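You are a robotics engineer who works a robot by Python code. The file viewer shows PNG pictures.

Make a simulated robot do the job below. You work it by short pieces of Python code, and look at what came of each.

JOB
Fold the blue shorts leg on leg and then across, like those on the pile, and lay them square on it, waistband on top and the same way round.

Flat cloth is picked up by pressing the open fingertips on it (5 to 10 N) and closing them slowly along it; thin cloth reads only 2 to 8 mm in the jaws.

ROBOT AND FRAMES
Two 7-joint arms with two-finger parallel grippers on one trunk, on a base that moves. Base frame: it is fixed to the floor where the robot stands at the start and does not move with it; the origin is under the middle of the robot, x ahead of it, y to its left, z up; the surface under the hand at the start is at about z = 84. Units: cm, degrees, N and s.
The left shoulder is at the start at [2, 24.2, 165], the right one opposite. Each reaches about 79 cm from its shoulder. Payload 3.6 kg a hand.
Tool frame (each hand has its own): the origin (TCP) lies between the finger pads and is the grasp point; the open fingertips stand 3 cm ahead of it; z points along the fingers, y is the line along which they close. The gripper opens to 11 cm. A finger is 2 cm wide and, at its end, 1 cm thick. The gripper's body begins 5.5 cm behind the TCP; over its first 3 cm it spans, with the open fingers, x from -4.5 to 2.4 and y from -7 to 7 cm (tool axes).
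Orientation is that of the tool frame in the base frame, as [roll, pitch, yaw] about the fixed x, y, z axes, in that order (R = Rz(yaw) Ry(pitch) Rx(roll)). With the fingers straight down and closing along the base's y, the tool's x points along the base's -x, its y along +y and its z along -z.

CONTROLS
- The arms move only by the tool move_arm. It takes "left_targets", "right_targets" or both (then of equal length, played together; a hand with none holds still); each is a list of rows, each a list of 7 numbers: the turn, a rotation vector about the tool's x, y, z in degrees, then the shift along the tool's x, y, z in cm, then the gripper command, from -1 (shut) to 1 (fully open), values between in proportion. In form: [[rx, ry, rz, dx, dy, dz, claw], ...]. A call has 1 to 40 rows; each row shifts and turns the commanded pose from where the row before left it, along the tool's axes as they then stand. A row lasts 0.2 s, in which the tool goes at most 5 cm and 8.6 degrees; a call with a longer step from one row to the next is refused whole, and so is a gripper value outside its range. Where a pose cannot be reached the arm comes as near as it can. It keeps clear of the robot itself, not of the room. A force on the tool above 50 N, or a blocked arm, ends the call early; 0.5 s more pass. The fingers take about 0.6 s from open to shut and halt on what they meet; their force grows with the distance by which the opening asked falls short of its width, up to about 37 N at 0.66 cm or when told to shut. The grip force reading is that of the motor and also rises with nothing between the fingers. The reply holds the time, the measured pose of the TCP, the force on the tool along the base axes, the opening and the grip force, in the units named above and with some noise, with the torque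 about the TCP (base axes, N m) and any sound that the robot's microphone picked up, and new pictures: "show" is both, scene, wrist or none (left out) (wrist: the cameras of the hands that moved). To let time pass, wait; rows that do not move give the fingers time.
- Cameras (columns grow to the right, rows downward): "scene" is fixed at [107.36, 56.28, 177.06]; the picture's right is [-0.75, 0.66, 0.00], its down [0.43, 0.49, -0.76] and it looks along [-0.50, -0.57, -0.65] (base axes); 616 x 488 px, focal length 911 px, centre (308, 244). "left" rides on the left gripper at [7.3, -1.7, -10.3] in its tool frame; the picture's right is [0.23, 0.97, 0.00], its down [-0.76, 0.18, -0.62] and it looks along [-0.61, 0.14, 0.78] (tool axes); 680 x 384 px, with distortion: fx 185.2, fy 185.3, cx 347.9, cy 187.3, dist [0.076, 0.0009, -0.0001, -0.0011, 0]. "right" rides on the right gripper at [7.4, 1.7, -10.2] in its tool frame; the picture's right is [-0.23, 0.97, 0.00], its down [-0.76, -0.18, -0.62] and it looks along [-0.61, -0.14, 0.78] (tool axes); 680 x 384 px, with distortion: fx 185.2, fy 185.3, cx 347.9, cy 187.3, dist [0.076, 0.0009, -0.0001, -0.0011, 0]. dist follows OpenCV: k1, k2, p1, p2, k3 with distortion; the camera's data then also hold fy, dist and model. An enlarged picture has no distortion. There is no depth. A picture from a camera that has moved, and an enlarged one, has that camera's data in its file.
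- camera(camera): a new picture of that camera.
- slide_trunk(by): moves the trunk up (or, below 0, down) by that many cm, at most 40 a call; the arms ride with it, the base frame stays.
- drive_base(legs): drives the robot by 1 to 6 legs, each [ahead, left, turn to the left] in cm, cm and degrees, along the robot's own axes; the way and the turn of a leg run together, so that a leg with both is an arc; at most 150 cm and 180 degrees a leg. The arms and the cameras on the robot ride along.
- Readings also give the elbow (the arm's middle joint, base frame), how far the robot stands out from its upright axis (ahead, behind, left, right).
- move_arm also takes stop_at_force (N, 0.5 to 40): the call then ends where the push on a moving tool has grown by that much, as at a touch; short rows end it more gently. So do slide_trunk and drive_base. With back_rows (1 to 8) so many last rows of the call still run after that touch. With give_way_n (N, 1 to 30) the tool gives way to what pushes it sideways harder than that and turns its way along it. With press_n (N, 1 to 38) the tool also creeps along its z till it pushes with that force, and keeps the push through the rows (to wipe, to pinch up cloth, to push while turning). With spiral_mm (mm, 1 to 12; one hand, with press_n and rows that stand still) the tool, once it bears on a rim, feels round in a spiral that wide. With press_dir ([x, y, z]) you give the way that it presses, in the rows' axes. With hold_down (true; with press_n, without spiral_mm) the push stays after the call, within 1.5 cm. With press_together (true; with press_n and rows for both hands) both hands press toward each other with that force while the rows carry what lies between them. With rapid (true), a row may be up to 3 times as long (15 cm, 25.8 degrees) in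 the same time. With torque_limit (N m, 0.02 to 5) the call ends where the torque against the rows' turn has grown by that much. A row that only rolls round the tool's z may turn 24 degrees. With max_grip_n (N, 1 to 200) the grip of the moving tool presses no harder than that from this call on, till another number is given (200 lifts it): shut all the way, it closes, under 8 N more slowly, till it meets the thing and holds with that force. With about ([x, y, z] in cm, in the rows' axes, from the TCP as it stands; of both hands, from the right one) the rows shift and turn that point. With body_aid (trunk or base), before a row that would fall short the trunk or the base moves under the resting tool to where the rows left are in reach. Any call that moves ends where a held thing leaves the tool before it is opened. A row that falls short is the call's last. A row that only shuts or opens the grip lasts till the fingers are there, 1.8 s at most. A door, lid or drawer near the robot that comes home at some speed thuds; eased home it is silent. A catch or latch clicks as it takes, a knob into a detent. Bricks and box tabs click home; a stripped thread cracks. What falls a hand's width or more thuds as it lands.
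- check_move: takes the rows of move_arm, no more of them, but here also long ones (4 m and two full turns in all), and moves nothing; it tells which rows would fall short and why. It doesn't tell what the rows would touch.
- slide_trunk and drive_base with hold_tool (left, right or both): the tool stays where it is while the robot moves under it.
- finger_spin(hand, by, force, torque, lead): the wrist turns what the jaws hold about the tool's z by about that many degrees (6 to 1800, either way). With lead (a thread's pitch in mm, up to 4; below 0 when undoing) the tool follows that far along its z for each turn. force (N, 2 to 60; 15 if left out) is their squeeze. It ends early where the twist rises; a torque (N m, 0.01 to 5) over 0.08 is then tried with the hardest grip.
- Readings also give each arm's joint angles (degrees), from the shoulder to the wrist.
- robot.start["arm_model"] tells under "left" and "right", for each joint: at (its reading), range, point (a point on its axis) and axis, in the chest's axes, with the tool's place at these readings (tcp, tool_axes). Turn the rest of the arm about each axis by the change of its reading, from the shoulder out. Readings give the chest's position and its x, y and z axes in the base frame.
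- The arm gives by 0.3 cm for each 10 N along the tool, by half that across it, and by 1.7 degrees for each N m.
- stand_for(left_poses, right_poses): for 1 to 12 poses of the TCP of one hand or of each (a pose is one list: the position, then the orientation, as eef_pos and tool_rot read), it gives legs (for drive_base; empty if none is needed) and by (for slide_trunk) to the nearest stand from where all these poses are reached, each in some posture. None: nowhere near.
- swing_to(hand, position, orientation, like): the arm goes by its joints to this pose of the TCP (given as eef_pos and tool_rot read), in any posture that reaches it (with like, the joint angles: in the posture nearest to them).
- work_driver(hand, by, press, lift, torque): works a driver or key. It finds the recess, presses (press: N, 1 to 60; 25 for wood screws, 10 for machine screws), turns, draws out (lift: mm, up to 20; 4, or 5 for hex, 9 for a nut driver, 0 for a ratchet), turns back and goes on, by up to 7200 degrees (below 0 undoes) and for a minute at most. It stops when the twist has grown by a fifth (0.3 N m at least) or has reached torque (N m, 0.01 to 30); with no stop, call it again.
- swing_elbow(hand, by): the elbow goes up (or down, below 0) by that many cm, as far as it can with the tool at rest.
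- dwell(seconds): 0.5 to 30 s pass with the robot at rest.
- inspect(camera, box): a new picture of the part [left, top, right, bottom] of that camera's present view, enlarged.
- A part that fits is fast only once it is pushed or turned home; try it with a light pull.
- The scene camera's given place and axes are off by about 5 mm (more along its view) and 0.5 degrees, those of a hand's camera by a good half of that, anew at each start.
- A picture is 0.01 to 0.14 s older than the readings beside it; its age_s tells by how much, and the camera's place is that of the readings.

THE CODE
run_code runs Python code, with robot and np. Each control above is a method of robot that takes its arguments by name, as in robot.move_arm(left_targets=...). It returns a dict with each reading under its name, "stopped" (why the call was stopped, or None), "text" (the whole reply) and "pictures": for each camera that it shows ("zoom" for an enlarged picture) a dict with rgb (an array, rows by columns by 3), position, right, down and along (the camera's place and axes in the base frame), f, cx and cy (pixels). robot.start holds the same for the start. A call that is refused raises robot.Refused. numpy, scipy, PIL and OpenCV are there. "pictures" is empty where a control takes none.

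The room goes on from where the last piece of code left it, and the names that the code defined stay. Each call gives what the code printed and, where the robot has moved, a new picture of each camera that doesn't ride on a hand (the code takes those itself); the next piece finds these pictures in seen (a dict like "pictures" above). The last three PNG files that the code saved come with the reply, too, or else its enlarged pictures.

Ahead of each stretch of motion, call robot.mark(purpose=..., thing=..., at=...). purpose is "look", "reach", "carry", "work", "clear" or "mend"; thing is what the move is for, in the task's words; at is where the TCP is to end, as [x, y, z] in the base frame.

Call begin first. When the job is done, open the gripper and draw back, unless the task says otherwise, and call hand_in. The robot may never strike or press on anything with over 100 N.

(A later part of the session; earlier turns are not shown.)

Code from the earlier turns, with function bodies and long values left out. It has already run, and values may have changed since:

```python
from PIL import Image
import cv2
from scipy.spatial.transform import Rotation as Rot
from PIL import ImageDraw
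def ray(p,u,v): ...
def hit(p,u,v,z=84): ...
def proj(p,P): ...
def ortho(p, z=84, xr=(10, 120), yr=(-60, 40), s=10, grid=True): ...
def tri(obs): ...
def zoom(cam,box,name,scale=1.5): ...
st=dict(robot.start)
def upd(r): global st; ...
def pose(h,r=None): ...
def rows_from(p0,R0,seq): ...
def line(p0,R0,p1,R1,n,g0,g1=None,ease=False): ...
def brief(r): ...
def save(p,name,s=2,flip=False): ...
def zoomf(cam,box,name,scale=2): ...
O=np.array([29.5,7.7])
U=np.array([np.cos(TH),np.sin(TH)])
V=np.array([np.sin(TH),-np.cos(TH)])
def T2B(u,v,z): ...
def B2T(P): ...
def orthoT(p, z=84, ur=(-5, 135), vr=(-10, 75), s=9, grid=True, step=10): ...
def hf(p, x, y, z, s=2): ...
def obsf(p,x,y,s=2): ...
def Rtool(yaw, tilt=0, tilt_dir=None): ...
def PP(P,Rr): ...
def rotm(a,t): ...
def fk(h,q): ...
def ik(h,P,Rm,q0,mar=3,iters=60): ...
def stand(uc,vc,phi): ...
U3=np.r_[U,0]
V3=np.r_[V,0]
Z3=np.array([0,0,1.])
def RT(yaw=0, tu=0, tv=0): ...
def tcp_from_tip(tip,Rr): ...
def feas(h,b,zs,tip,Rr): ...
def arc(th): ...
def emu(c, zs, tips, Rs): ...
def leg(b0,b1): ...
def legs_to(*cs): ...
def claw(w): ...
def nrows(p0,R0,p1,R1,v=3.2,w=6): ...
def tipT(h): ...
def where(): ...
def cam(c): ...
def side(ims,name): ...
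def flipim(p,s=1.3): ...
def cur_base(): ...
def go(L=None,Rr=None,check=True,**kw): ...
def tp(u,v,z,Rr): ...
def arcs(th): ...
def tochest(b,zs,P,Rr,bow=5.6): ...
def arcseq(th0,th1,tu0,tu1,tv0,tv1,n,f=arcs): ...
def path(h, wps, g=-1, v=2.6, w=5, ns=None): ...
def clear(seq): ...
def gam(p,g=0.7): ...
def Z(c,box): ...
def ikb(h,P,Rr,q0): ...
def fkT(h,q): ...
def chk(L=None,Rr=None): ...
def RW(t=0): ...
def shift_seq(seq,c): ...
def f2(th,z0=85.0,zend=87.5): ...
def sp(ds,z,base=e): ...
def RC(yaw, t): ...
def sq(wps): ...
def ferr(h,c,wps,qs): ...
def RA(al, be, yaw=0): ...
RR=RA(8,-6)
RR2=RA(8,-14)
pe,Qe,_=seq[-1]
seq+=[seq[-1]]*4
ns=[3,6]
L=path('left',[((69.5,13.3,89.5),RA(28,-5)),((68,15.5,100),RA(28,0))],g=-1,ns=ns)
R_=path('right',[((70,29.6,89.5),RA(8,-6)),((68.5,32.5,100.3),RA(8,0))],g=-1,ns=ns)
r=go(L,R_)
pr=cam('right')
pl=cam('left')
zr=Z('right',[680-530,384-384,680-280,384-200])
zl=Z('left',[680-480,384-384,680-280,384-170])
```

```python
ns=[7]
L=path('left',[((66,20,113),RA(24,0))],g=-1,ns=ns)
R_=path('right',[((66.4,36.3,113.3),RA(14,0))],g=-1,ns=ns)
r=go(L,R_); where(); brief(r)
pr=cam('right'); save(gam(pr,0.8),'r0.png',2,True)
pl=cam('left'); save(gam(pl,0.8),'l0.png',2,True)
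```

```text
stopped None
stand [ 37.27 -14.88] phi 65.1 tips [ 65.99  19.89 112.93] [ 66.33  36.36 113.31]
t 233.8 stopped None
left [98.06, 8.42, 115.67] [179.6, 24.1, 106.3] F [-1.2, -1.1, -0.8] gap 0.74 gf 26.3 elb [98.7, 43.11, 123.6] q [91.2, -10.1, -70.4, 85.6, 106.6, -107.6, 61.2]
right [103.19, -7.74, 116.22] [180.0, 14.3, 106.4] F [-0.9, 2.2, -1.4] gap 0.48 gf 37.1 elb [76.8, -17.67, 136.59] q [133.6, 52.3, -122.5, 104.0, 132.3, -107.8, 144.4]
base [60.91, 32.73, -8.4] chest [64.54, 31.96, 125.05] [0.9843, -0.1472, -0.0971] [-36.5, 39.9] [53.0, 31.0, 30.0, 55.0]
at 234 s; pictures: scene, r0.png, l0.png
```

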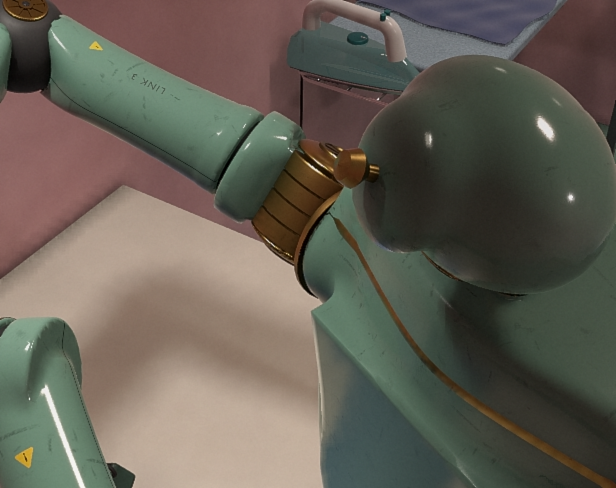

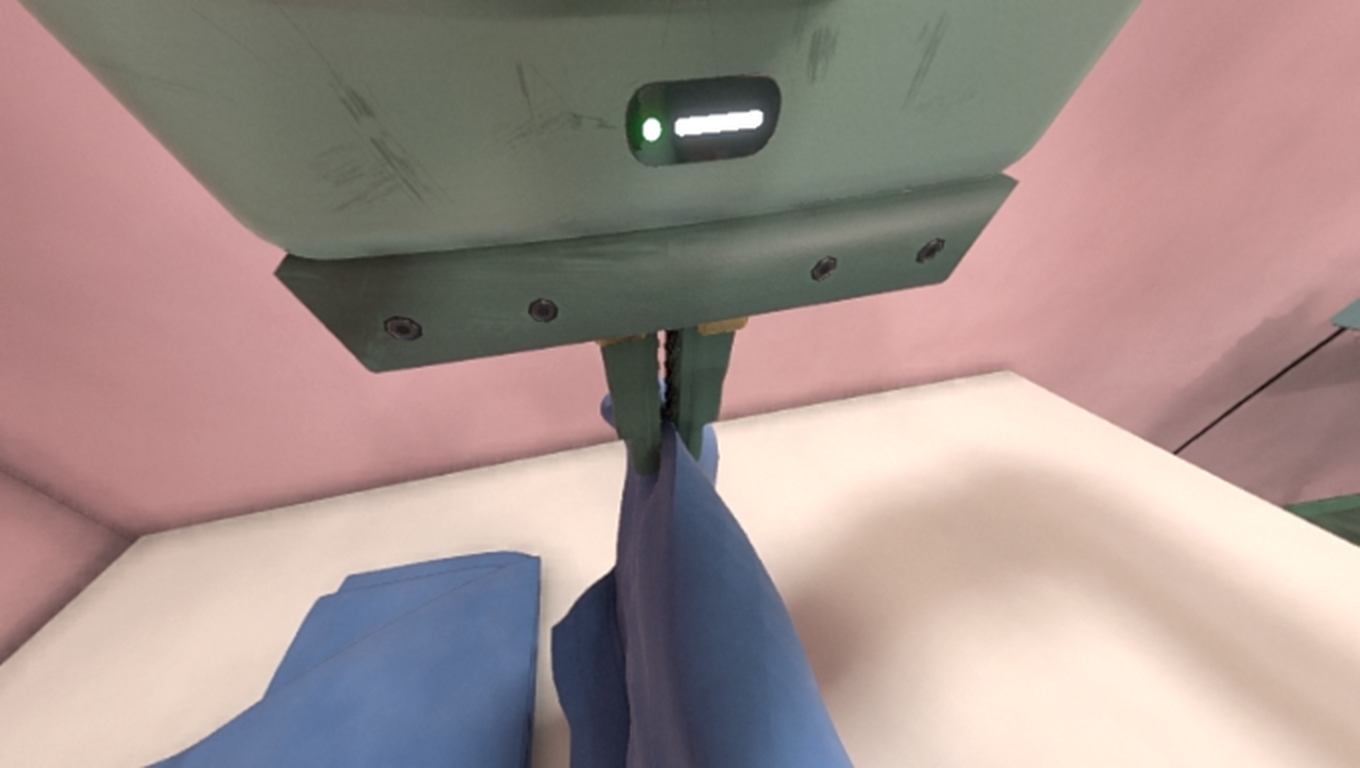

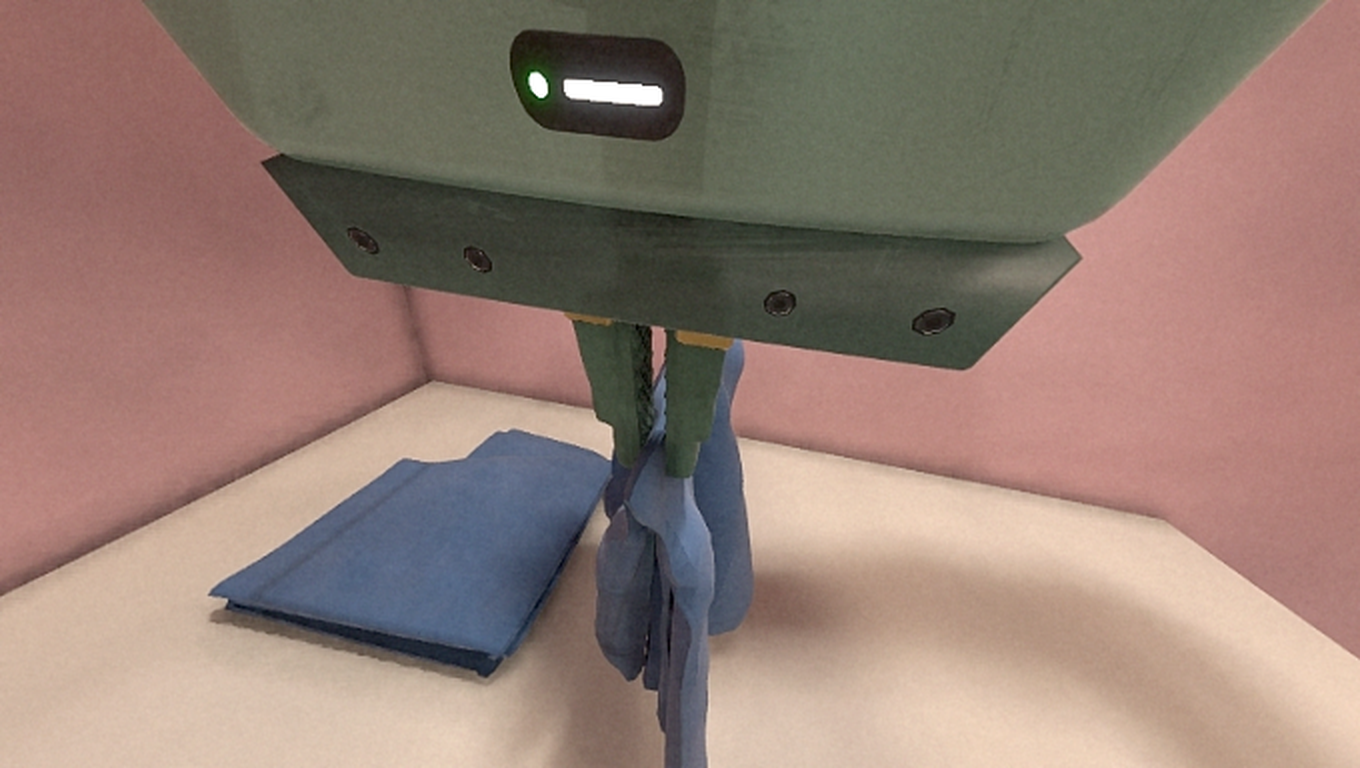

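```python
zl=Z('left',[680-420,384-384,680-250,384-200]); save(gam(zl,0.6),'z1.png',2,True)
zr=Z('right',[680-460,384-384,680-240,384-190]); save(gam(zr,0.6),'z0.png',2,True)
```

```text
at 236 s; pictures: z1.png, z0.png
```

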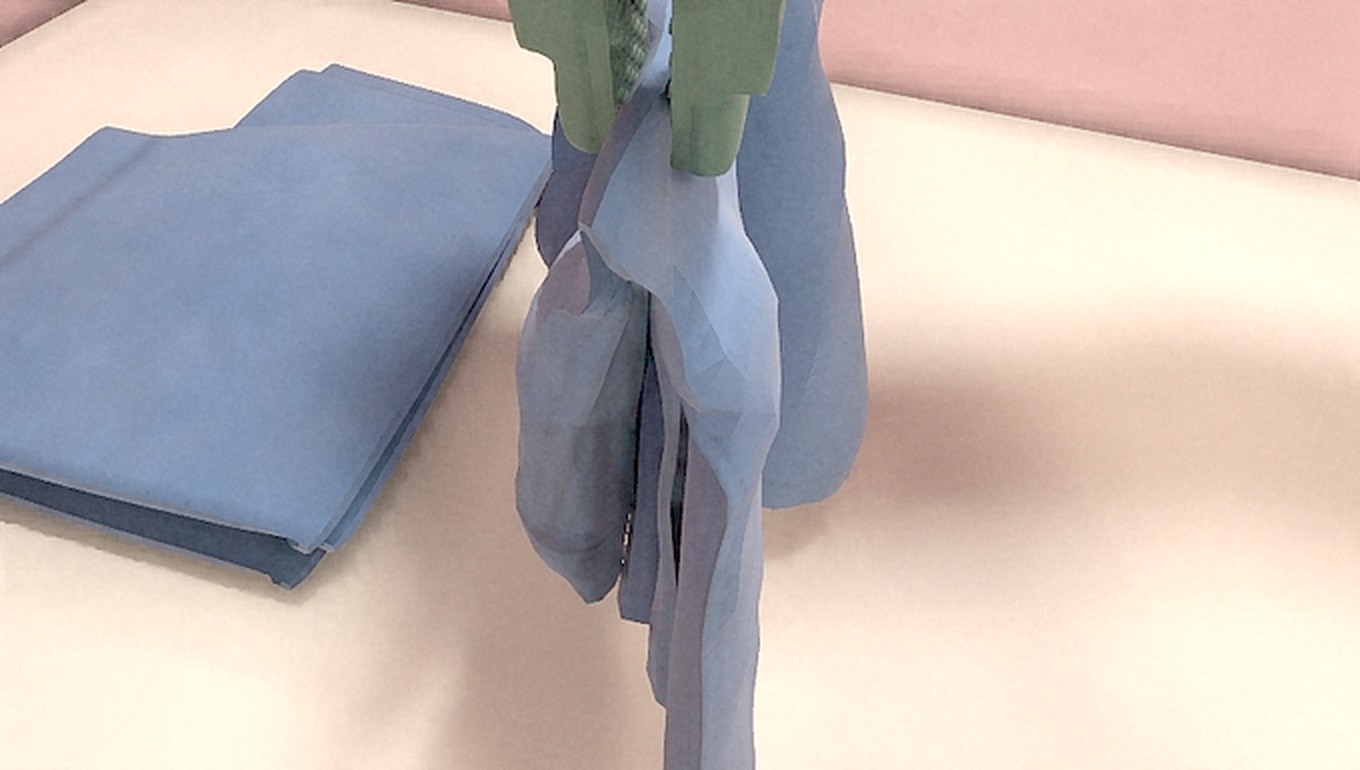

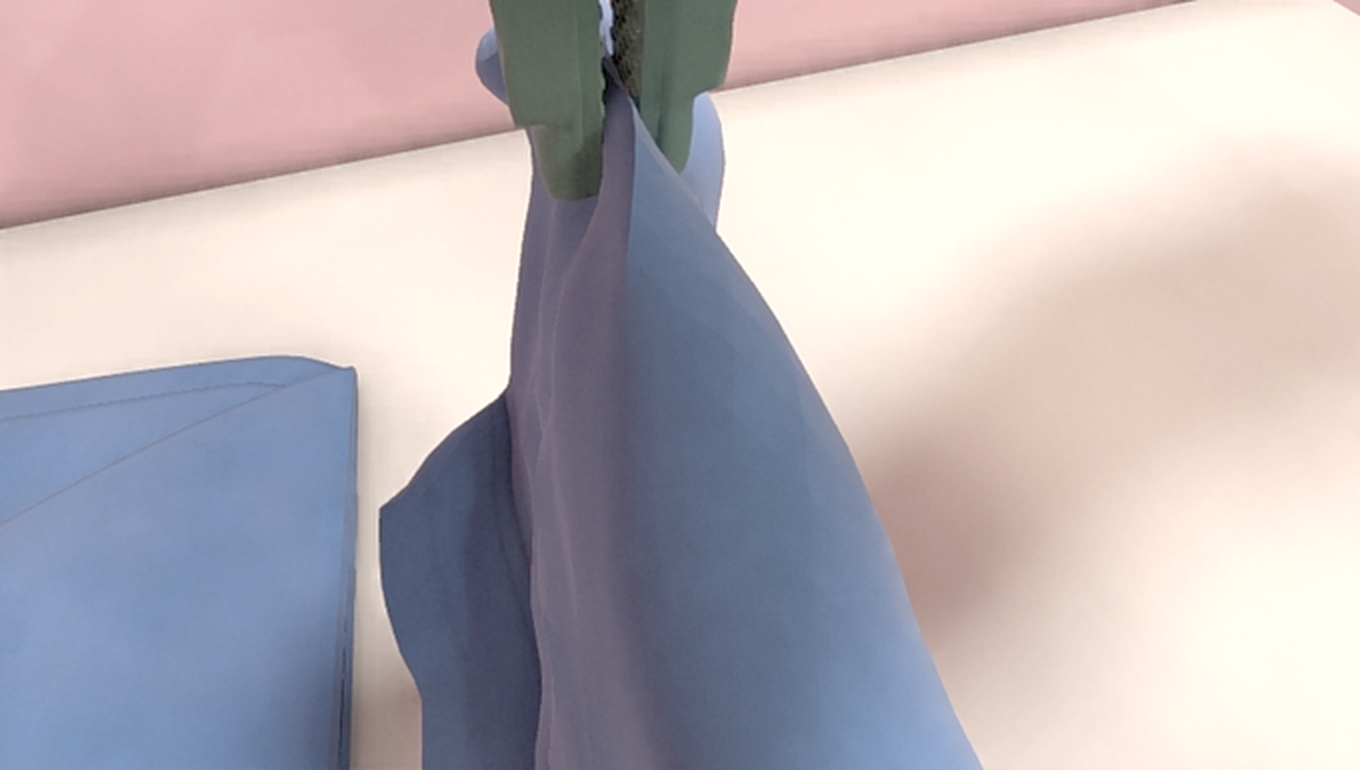

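```python
robot.mark(purpose='carry',thing='blue shorts',at=list(map(float,tp(101,27.3,113,RA(35,55)))))
ns=[11]
L=path('left',[((75,27.3,115),RA(30,45))],g=-1,ns=ns)
R_=path('right',[((75.4,43.6,115.3),RA(14,45))],g=-1,ns=ns)
r=go(L,R_); where(); brief(r)
pr=cam('right'); save(gam(pr,0.7),'r0.png',2,True)
pl=cam('left'); save(gam(pl,0.7),'l0.png',2,True)
```

```text
stopped None
stand [ 37.26 -14.88] phi 65.1 tips [ 75.01  27.34 115.02] [ 75.4   43.65 115.35]
t 238.3 stopped None
left [107.01, 3.57, 116.88] [131.4, 20.5, 84.3] F [-1.6, -0.1, 1.0] gap 0.7 gf 24.4 elb [96.01, 38.09, 125.91] q [97.0, -20.2, -84.0, 72.6, 70.7, -101.9, 46.6]
right [111.98, -12.78, 117.41] [134.3, 9.8, 96.5] F [-1.1, 1.5, 0.2] gap 0.48 gf 36.7 elb [70.99, -22.1, 129.42] q [119.4, 70.0, -108.7, 105.9, 88.4, -60.7, 130.8]
base [60.91, 32.73, -8.4] chest [64.53, 31.96, 125.05] [0.9843, -0.1471, -0.0971] [-36.5, 39.9] [60.0, 31.0, 31.0, 60.0]
at 239 s; pictures: scene, r0.png, l0.png
```

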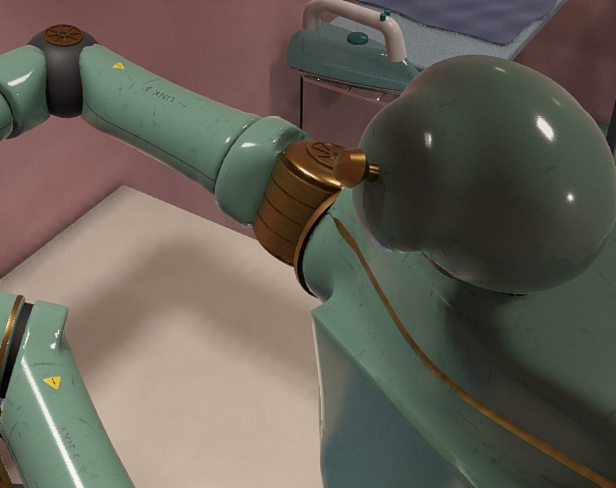

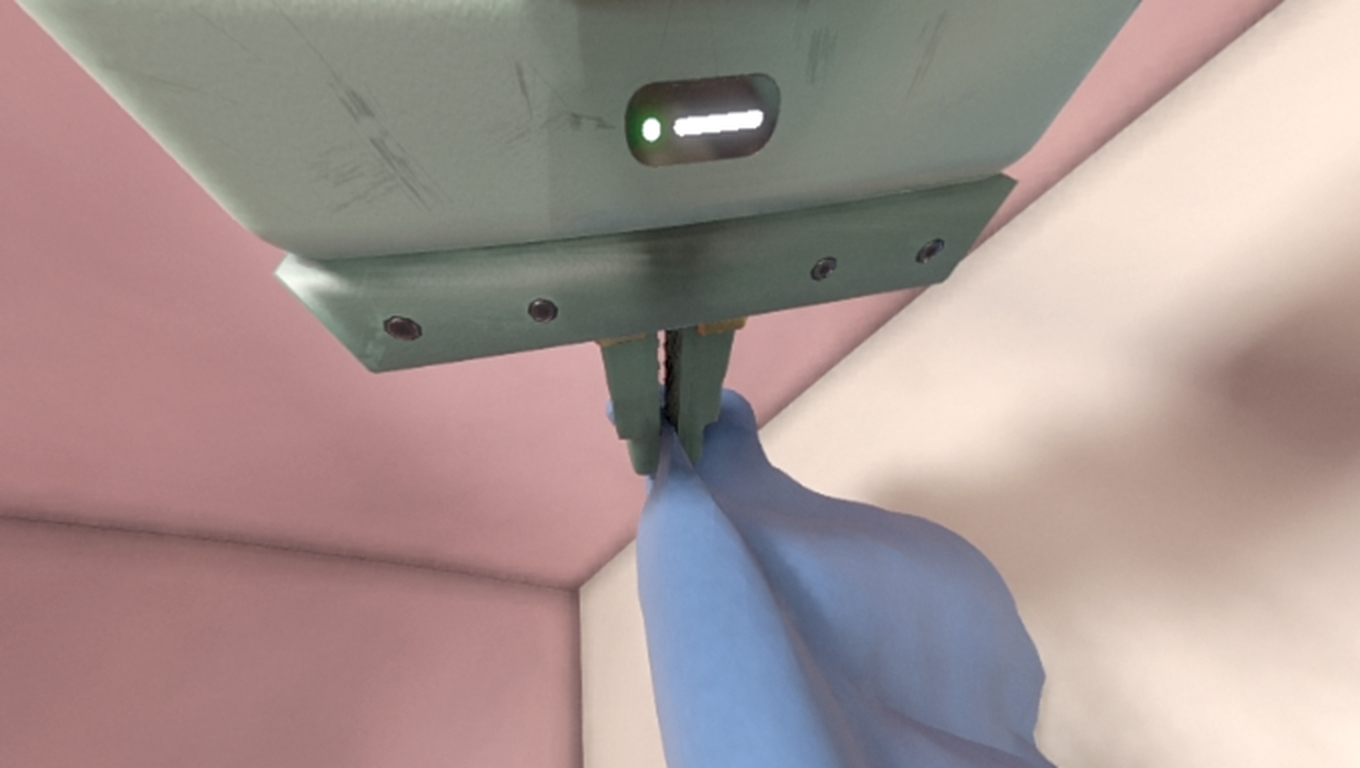

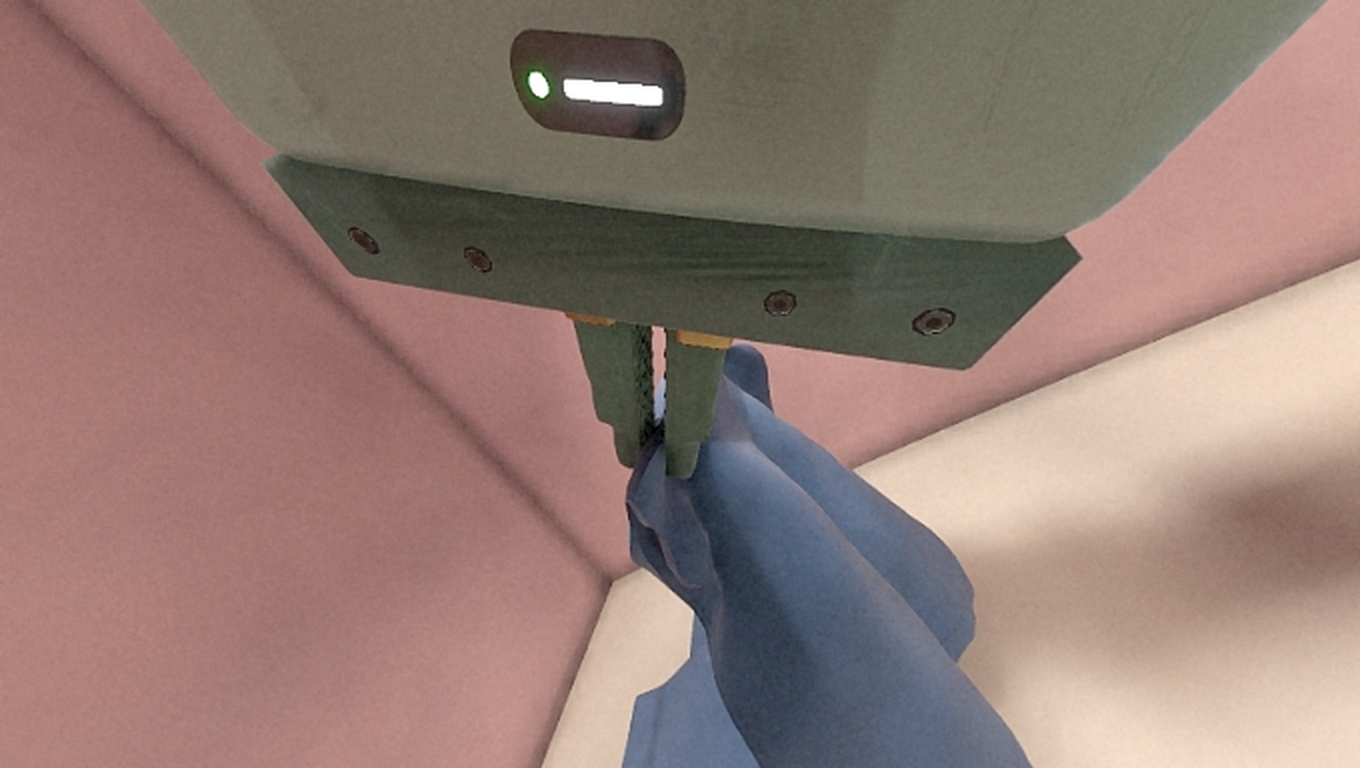

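```python
def virt(p,look,f=330,W=800,H=800,up=Z3):
    d=np.array(look,float); d/=np.linalg.norm(d)
    rr=np.cross(d,up); rr/=np.linalg.norm(rr); dn=np.cross(d,rr)
    x,y=np.meshgrid(np.arange(W)-W/2,np.arange(H)-H/2)
    P=np.array(p['position'])+ (d+x[...,None]/f*rr+y[...,None]/f*dn)*30
    uv=np.nan_to_num(proj(p,P),nan=-10).astype(np.float32)
    return Image.fromarray(cv2.remap(p['rgb'],uv[...,0],uv[...,1],cv2.INTER_CUBIC))
print(B2T(pr['position']),B2T(pl['position']))
a=virt(gam(pr,0.7),T2B(77,42,105)-pr['position']); b=virt(gam(pl,0.7),T2B(77,34,105)-pl['position'])
side([a,b],'v.png')
def sheet(p,u0,vr=(18,58),zr=(84,122),s=18):
    vs=np.arange(vr[1],vr[0],-1/s); zs=np.arange(zr[1],zr[0],-1/s)
    Zz,Vv=np.meshgrid(zs,vs,indexing='ij')
    P=np.stack([O[0]+u0*U[0]+Vv*V[0],O[1]+u0*U[1]+Vv*V[1],Zz],-1)
    uv=np.nan_to_num(proj(p,P),nan=-10).astype(np.float32)
    im=Image.fromarray(cv2.remap(p['rgb'],uv[...,0],uv[...,1],cv2.INTER_CUBIC)); d=ImageDraw.Draw(im,'RGBA')
    for v in range(20,58,5): c=(vr[1]-v)*s; d.line([(c,0),(c,im.height)],fill=(255,255,0,70)); d.text((c+2,12),f'v{v}',fill=(255,255,0,255))
    for z_ in range(85,122,5): c=(zr[1]-z_)*s; d.line([(0,c),(im.width,c)],fill=(255,255,0,70)); d.text((2,c+1),f'z{z_}',fill=(255,255,0,255))
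    return im
side([sheet(gam(pr,0.7),76),sheet(gam(pl,0.7),76)],'w.png')
```

```text
[ 68.71  33.36 124.39] [ 68.3   14.39 119.41]
at 239 s; pictures: v.png, w.png
```

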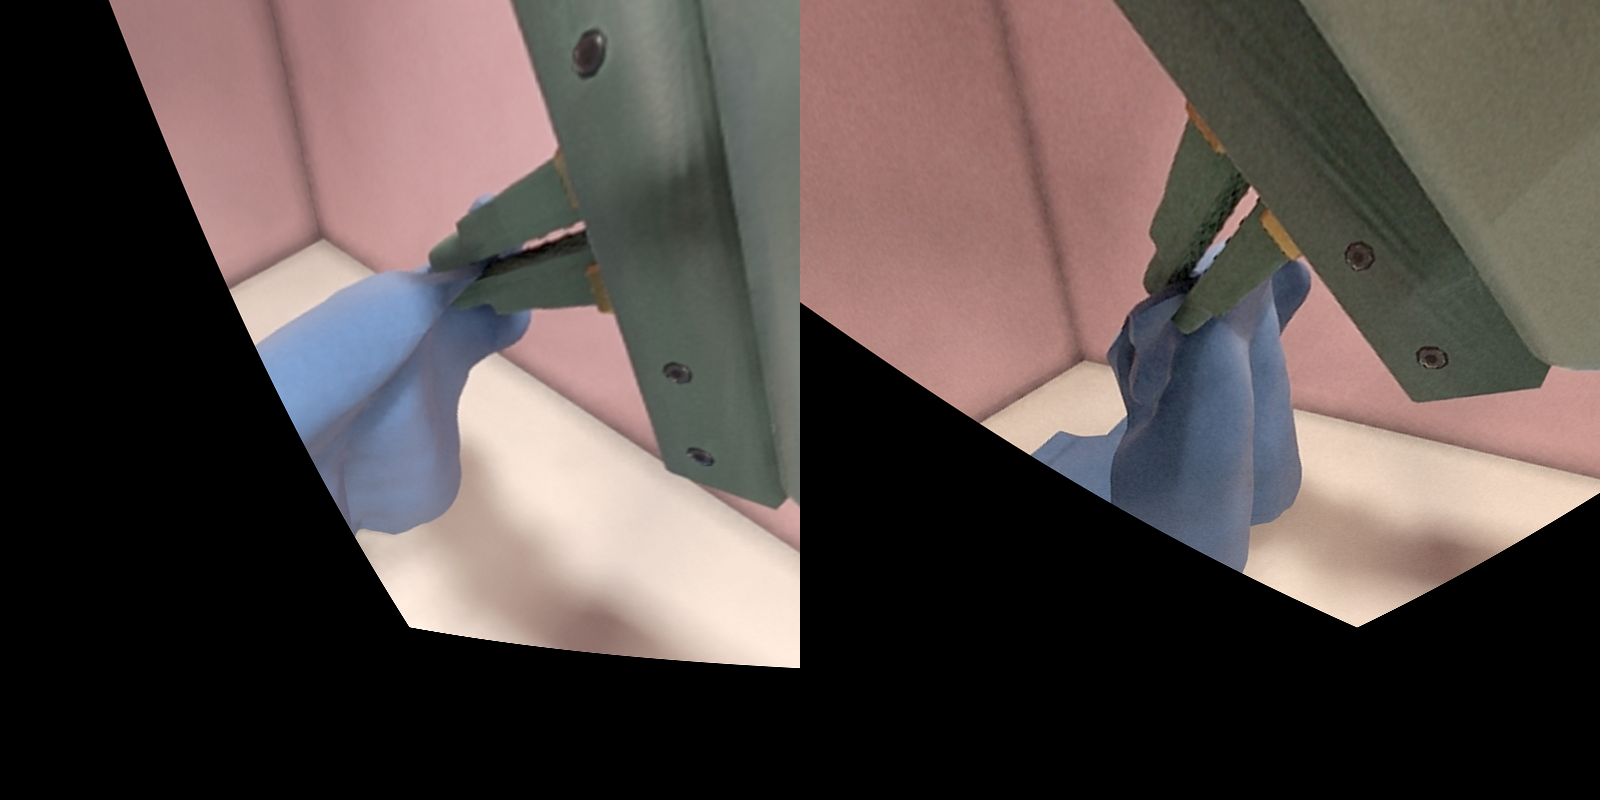

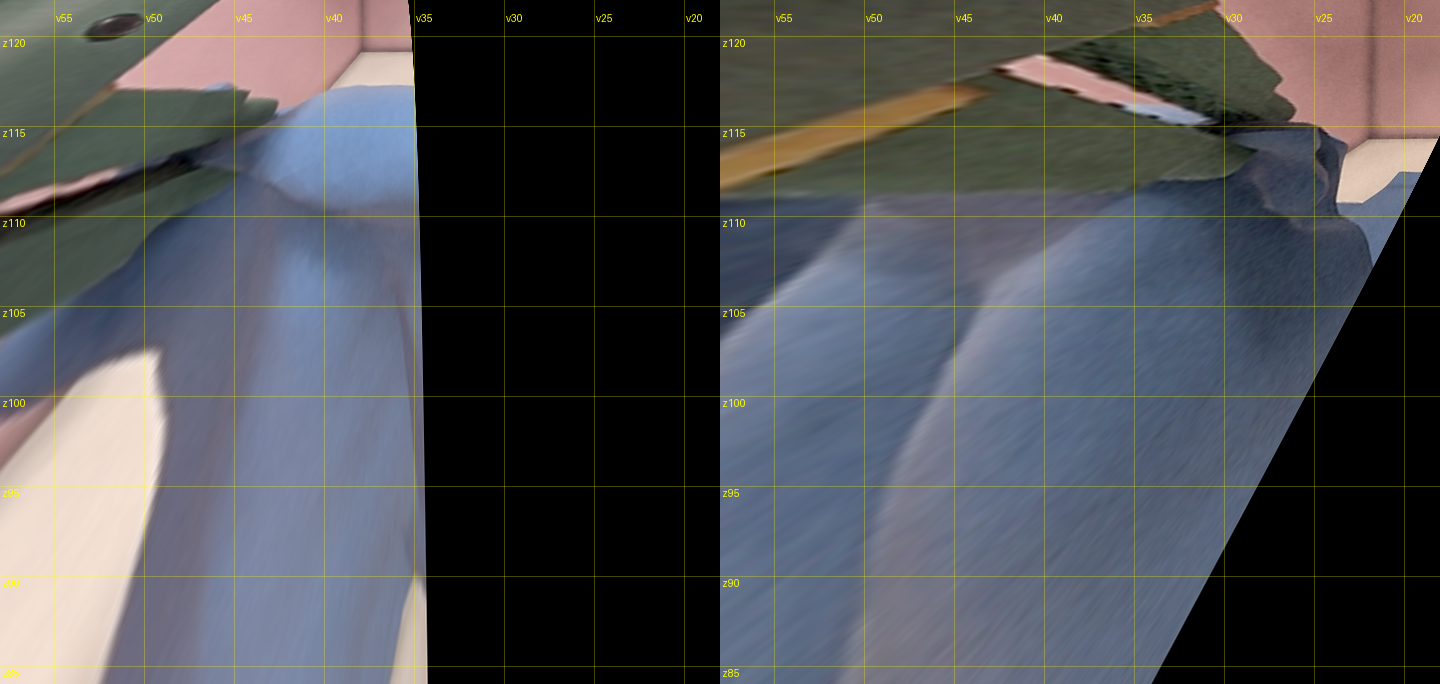

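```python
def rayT(p,x,y):
    o,d=ray(*obsf(p,x,y)); return B2T(o),np.array([d@U3,d@V3,d[2]])
for nm,p_,pts in (('R',pr,[(760,440),(850,500),(930,520),(1000,575),(1043,675),(1035,735),(1055,765),(640,560),(665,760)]),('L',pl,[(775,412),(855,470),(940,545),(973,600),(958,660),(1030,765),(712,640),(755,765),(632,560)])):
    for x,y in pts:
        o,d=rayT(p_,x,y)
        print(nm,(x,y),[np.round(o+d*(zz-o[2])/d[2],1).tolist() for zz in (110,100,94,91)])
C=(37.3,-14.9,65.1)
QSL=[st['left_joint angles'],[90,20,-60,60,112,-90,70],[80,10,-30,40,60,-60,60]]
QSR=[st['right_joint angles'],[100,10,-110,30,130,-50,115]]
for be in (55,65,75,85):
    for al in (30,35,40,45):
        print('L',be,al,[float(e) for e in ferr('left',C,[((u,27.3,112),RA(al,be)) for u in (101,102,103,104,105,106)],QSL)])
    print('R',be,28,[float(e) for e in ferr('right',C,[((u,44,112),RA(28,be)) for u in (101,102,103,104,105,106)],QSR)])
```

```text
R (760, 440) [[73.3, 45.4, 110.0], [76.5, 53.7, 100.0], [78.5, 58.8, 94.0], [79.4, 61.3, 91.0]]
R (850, 500) [[71.6, 40.5, 110.0], [73.6, 45.5, 100.0], [74.8, 48.5, 94.0], [75.4, 50.0, 91.0]]
R (930, 520) [[70.0, 38.7, 110.0], [70.9, 42.4, 100.0], [71.5, 44.6, 94.0], [71.8, 45.7, 91.0]]
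R (1000, 575) [[69.7, 36.8, 110.0], [70.4, 39.2, 100.0], [70.8, 40.6, 94.0], [71.0, 41.4, 91.0]]
R (1043, 675) [[70.6, 35.0, 110.0], [71.9, 36.1, 100.0], [72.7, 36.8, 94.0], [73.1, 37.1, 91.0]]
R (1035, 735) [[71.6, 34.2, 110.0], [73.6, 34.9, 100.0], [74.8, 35.2, 94.0], [75.4, 35.4, 91.0]]
R (1055, 765) [[71.7, 33.8, 110.0], [73.7, 34.1, 100.0], [75.0, 34.3, 94.0], [75.6, 34.4, 91.0]]
R (640, 560) [[83.0, 44.6, 110.0], [92.9, 52.4, 100.0], [98.9, 57.1, 94.0], [101.9, 59.5, 91.0]]
R (665, 760) [[83.5, 36.9, 110.0], [93.8, 39.4, 100.0], [99.9, 40.9, 94.0], [103.0, 41.6, 91.0]]
L (775, 412) [[72.1, 37.4, 110.0], [76.1, 61.9, 100.0], [78.5, 76.6, 94.0], [79.7, 84.0, 91.0]]
L (855, 470) [[69.4, 28.4, 110.0], [70.6, 43.3, 100.0], [71.4, 52.2, 94.0], [71.7, 56.7, 91.0]]
L (940, 545) [[68.5, 23.9, 110.0], [68.6, 34.1, 100.0], [68.7, 40.2, 94.0], [68.8, 43.2, 91.0]]
L (973, 600) [[68.6, 22.3, 110.0], [68.8, 30.7, 100.0], [69.0, 35.8, 94.0], [69.1, 38.3, 91.0]]
L (958, 660) [[69.5, 21.2, 110.0], [70.7, 28.4, 100.0], [71.4, 32.8, 94.0], [71.8, 35.0, 91.0]]
L (1030, 765) [[69.3, 19.6, 110.0], [70.3, 25.1, 100.0], [71.0, 28.4, 94.0], [71.3, 30.1, 91.0]]
L (712, 640) [[75.8, 23.4, 110.0], [83.9, 32.9, 100.0], [88.7, 38.7, 94.0], [91.1, 41.5, 91.0]]
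L (755, 765) [[74.4, 20.1, 110.0], [80.9, 26.2, 100.0], [84.8, 29.9, 94.0], [86.7, 31.7, 91.0]]
L (632, 560) [[81.6, 29.5, 110.0], [95.8, 45.5, 100.0], [104.3, 55.2, 94.0], [108.5, 60.0, 91.0]]
L 55 30 [0.7, 1.0, 1.5, 1.9, 2.4, 3.4]
L 55 35 [0.0, 0.2, 0.7, 1.2, 1.7, 2.2]
L 55 40 [0.0, 0.0, 0.0, 0.6, 1.2, 1.8]
L 55 45 [0.0, 0.0, 0.0, 0.2, 0.8, 1.5]
R 55 28 [0.0, 0.0, 0.0, 0.7, 1.5, 2.4]
L 65 30 [0.2, 0.5, 0.9, 1.3, 1.8, 2.3]
L 65 35 [0.0, 0.0, 0.1, 0.6, 1.1, 1.6]
L 65 40 [0.0, 0.0, 0.0, 0.0, 1.0, 1.1]
L 65 45 [0.0, 0.0, 0.0, 0.0, 0.2, 0.8]
R 65 28 [0.0, 0.0, 0.0, 0.0, 0.3, 1.2]
L 75 30 [0.1, 0.4, 0.8, 1.2, 4.3, 3.9]
L 75 35 [0.0, 0.0, 0.0, 0.3, 0.8, 1.3]
L 75 40 [0.0, 0.0, 0.0, 0.0, 0.3, 0.8]
L 75 45 [0.0, 0.0, 0.0, 0.0, 0.0, 0.6]
R 75 28 [0.0, 0.0, 0.0, 0.0, 0.0, 0.5]
L 85 30 [0.3, 0.6, 1.0, 1.3, 1.8, 2.2]
L 85 35 [0.0, 0.0, 0.1, 0.5, 1.0, 1.5]
L 85 40 [0.0, 0.0, 0.0, 0.0, 0.4, 1.3]
L 85 45 [0.0, 0.0, 0.0, 0.0, 0.1, 0.7]
R 85 28 [0.0, 0.0, 0.0, 0.0, 0.0, 0.5]
at 239 s; pictures: none, as the robot has not moved
```

```python
def RB(al,be,ro=0): return RA(al,be)*Rot.from_euler('z',ro,degrees=True)
ns=[6]
L=path('left',[((83,27.3,116),RB(30,45,5))],g=-1,ns=ns)
R_=path('right',[((83.4,44.0,116.3),RB(32,45,-18))],g=-1,ns=ns)
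r=go(L,R_); where(); brief(r)
pr=cam('right'); pl=cam('left')
a=virt(gam(pr,0.7),T2B(85,44,105)-pr['position']); b=virt(gam(pl,0.7),T2B(85,34,105)-pl['position'])
side([a,b],'v.png')
save(gam(pr,0.7),'r0.png',2,True);save(gam(pl,0.7),'l0.png',2,True)
```

```text
stopped None
stand [ 37.27 -14.88] phi 65.1 tips [ 82.9   27.39 115.93] [ 83.45  43.83 116.38]
t 242.3 stopped None
left [114.58, 5.77, 117.76] [129.6, 17.1, 80.4] F [-0.6, -3.3, -0.2] gap 0.7 gf 24.8 elb [97.32, 40.41, 126.2] q [97.3, -15.4, -83.1, 65.3, 66.9, -89.8, 27.9]
right [119.75, -9.78, 118.18] [137.0, 34.9, 96.9] F [-2.3, 4.2, 1.7] gap 0.44 gf 36.8 elb [80.4, -16.98, 132.59] q [118.4, 49.3, -113.7, 95.5, 72.4, -71.3, 140.0]
base [60.9, 32.73, -8.4] chest [64.53, 31.97, 125.1] [0.9844, -0.1472, -0.0968] [-36.5, 39.9] [68.0, 31.0, 31.0, 54.0]
at 242 s; pictures: scene, v.png, r0.png, l0.png
```

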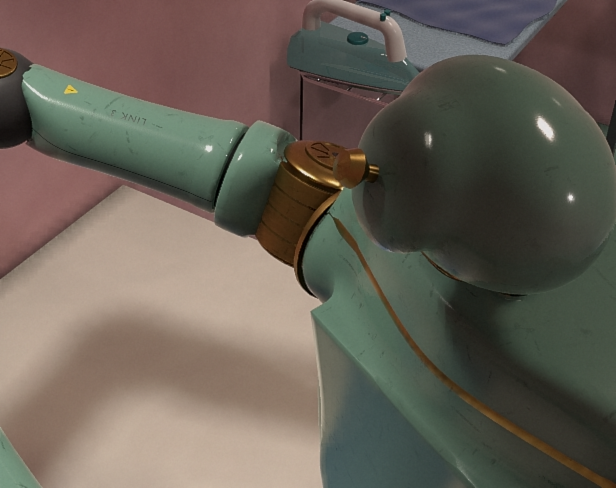

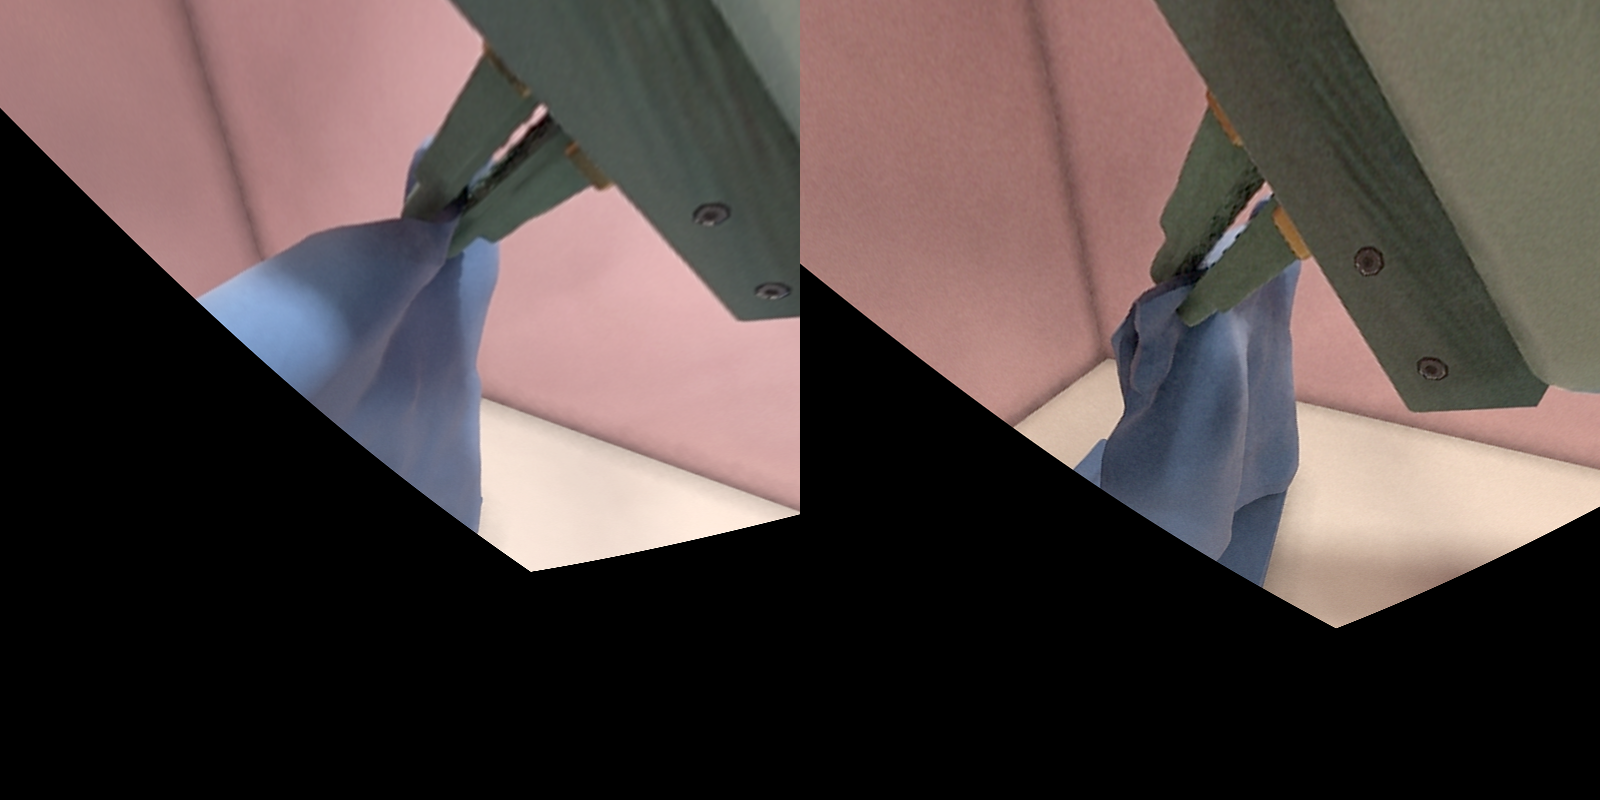

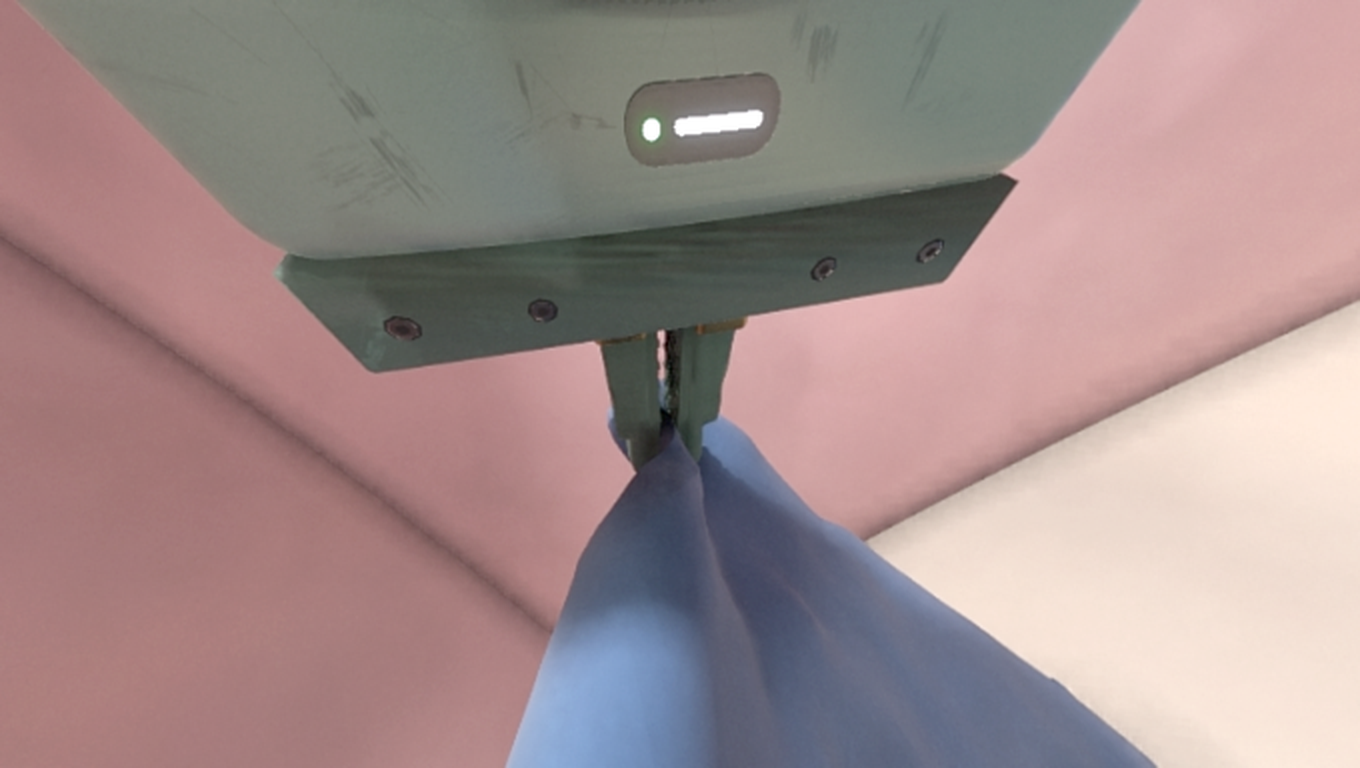

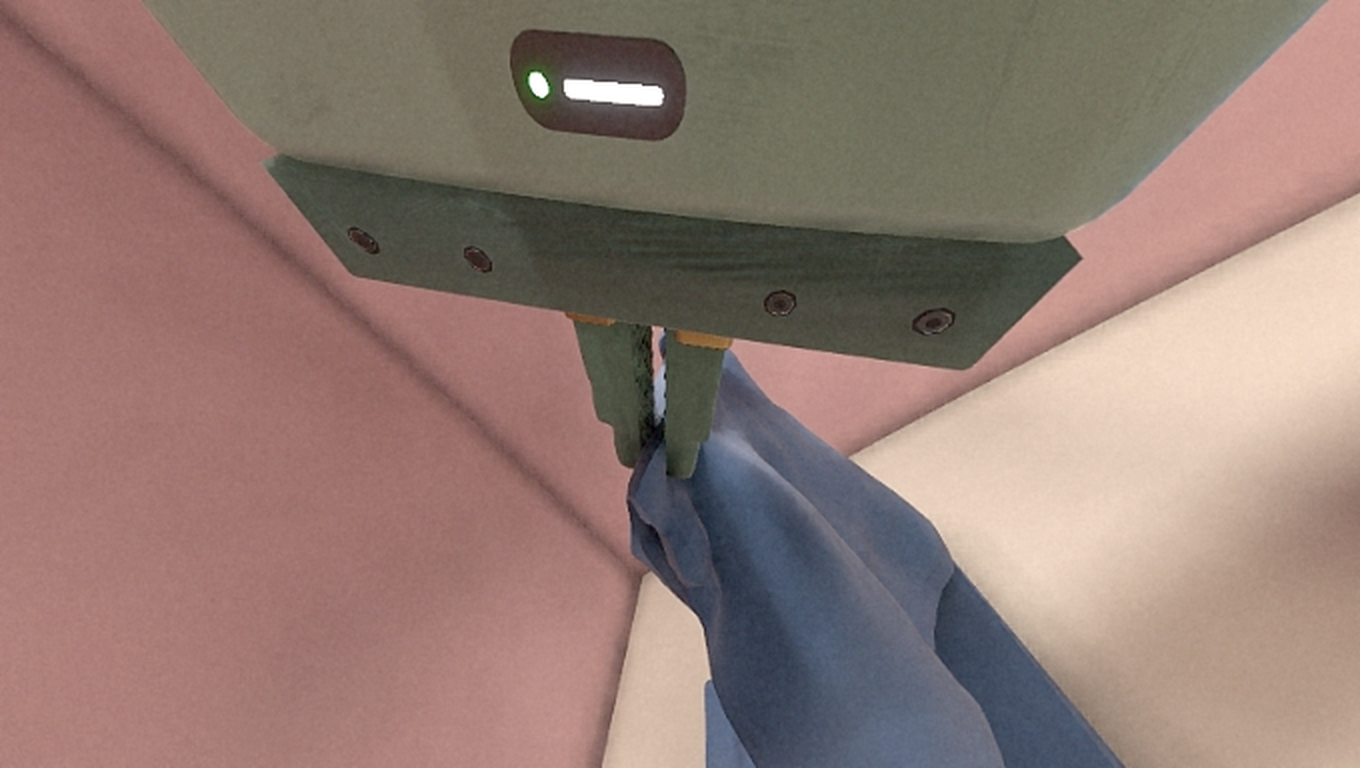

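```python
zl=Z('left',[680-580,384-384,680-300,384-170]); save(gam(zl,0.55),'z1.png',2,True)
for nm,p_,pts in (('R',pr,[(830,525),(1055,682),(1150,762)]),('L',pl,[(850,460),(930,522),(952,565),(938,600),(935,655),(980,705),(1002,765),(712,640),(755,765)])):
    for x,y in pts:
        o,d=rayT(p_,x,y)
        print(nm,(x,y),[np.round(o+d*(zz-o[2])/d[2],1).tolist() for zz in (110,100,96,93)])
```

```text
R (830, 525) [[80.3, 43.3, 110.0], [82.6, 54.8, 100.0], [83.5, 59.4, 96.0], [84.2, 62.9, 93.0]]
R (1055, 682) [[77.8, 36.9, 110.0], [77.9, 42.7, 100.0], [78.0, 45.0, 96.0], [78.0, 46.7, 93.0]]
R (1150, 762) [[77.6, 35.7, 110.0], [77.4, 40.3, 100.0], [77.4, 42.2, 96.0], [77.3, 43.6, 93.0]]
L (850, 460) [[77.5, 29.5, 110.0], [78.3, 43.9, 100.0], [78.6, 49.7, 96.0], [78.9, 54.0, 93.0]]
L (930, 522) [[76.6, 25.0, 110.0], [76.6, 35.1, 100.0], [76.6, 39.2, 96.0], [76.5, 42.2, 93.0]]
L (952, 565) [[76.9, 23.5, 110.0], [77.1, 32.2, 100.0], [77.2, 35.6, 96.0], [77.3, 38.2, 93.0]]
L (938, 600) [[77.7, 22.7, 110.0], [78.7, 30.8, 100.0], [79.1, 34.0, 96.0], [79.4, 36.4, 93.0]]
L (935, 655) [[78.5, 21.6, 110.0], [80.2, 28.6, 100.0], [80.8, 31.3, 96.0], [81.3, 33.4, 93.0]]
L (980, 705) [[78.2, 20.6, 110.0], [79.6, 26.5, 100.0], [80.2, 28.9, 96.0], [80.6, 30.7, 93.0]]
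L (1002, 765) [[78.4, 19.7, 110.0], [80.1, 24.8, 100.0], [80.7, 26.9, 96.0], [81.2, 28.4, 93.0]]
L (712, 640) [[85.2, 24.4, 110.0], [93.1, 34.0, 100.0], [96.3, 37.8, 96.0], [98.7, 40.7, 93.0]]
L (755, 765) [[83.8, 20.7, 110.0], [90.5, 26.8, 100.0], [93.2, 29.3, 96.0], [95.2, 31.1, 93.0]]
at 245 s; pictures: z1.png
```

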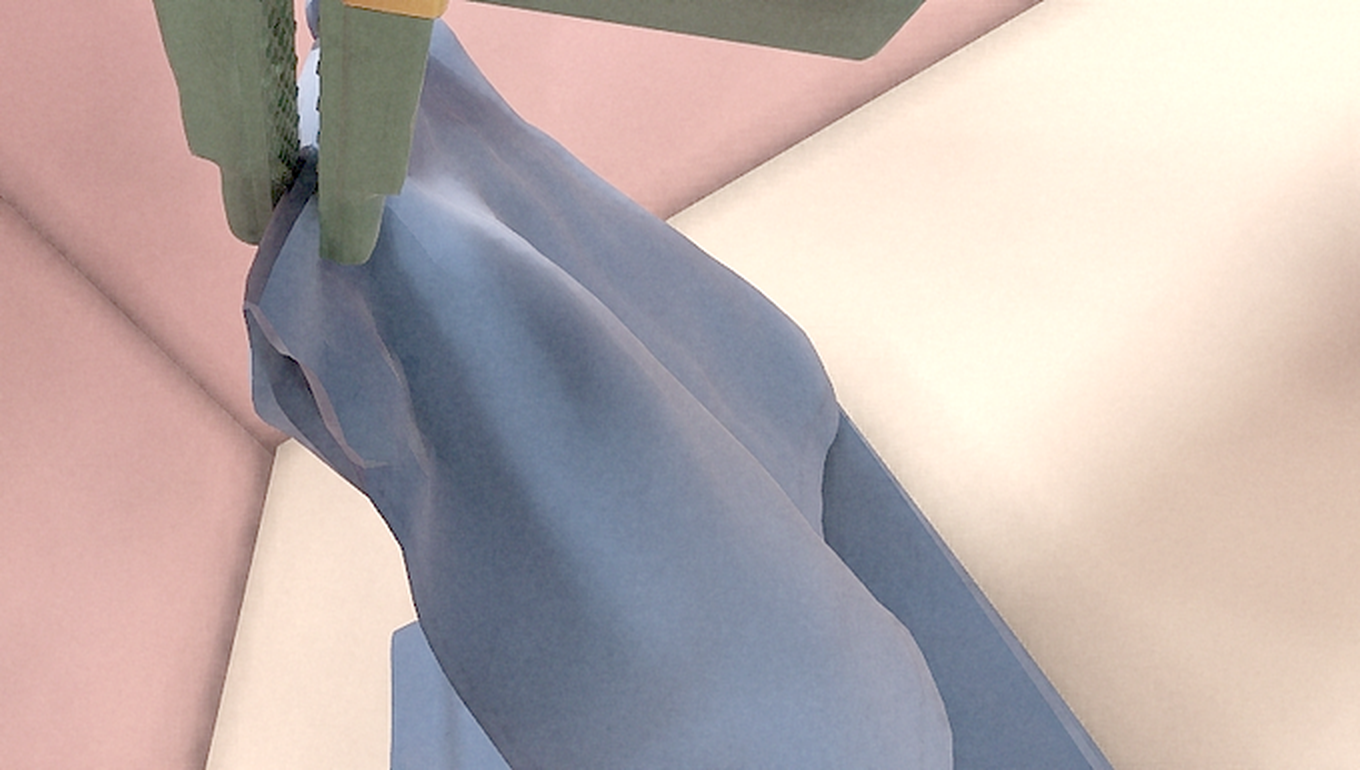

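```python
for (u,aL,aR,be) in ((104,40,34,66),(104.5,42,34,70),(103.5,39,34,64),(105,44,34,72)):
    sp=16.45-2*(np.sin(np.radians(aL))-0.5)+2*(np.sin(np.radians(aR))-np.sin(np.radians(32)))
    ns=[6,6]
    L=path('left',[((95,27.3,115.5),RB(35,56,5)),((u,27.3,114),RB(aL,be,5))],g=-1,ns=ns)
    R_=path('right',[((95.4,43.7,115.9),RB(33,56,-18)),((u+0.4,27.3+sp,114.4),RB(aR,be,-18))],g=-1,ns=ns)
    print(u,round(sp,2),chk(L,R_)[:500])
```

```text
104 16.22 every row is in reach
104.5 16.17 every row is in reach
103.5 16.25 every row is in reach
105 16.12 every row is in reach
at 246 s; pictures: scene
```

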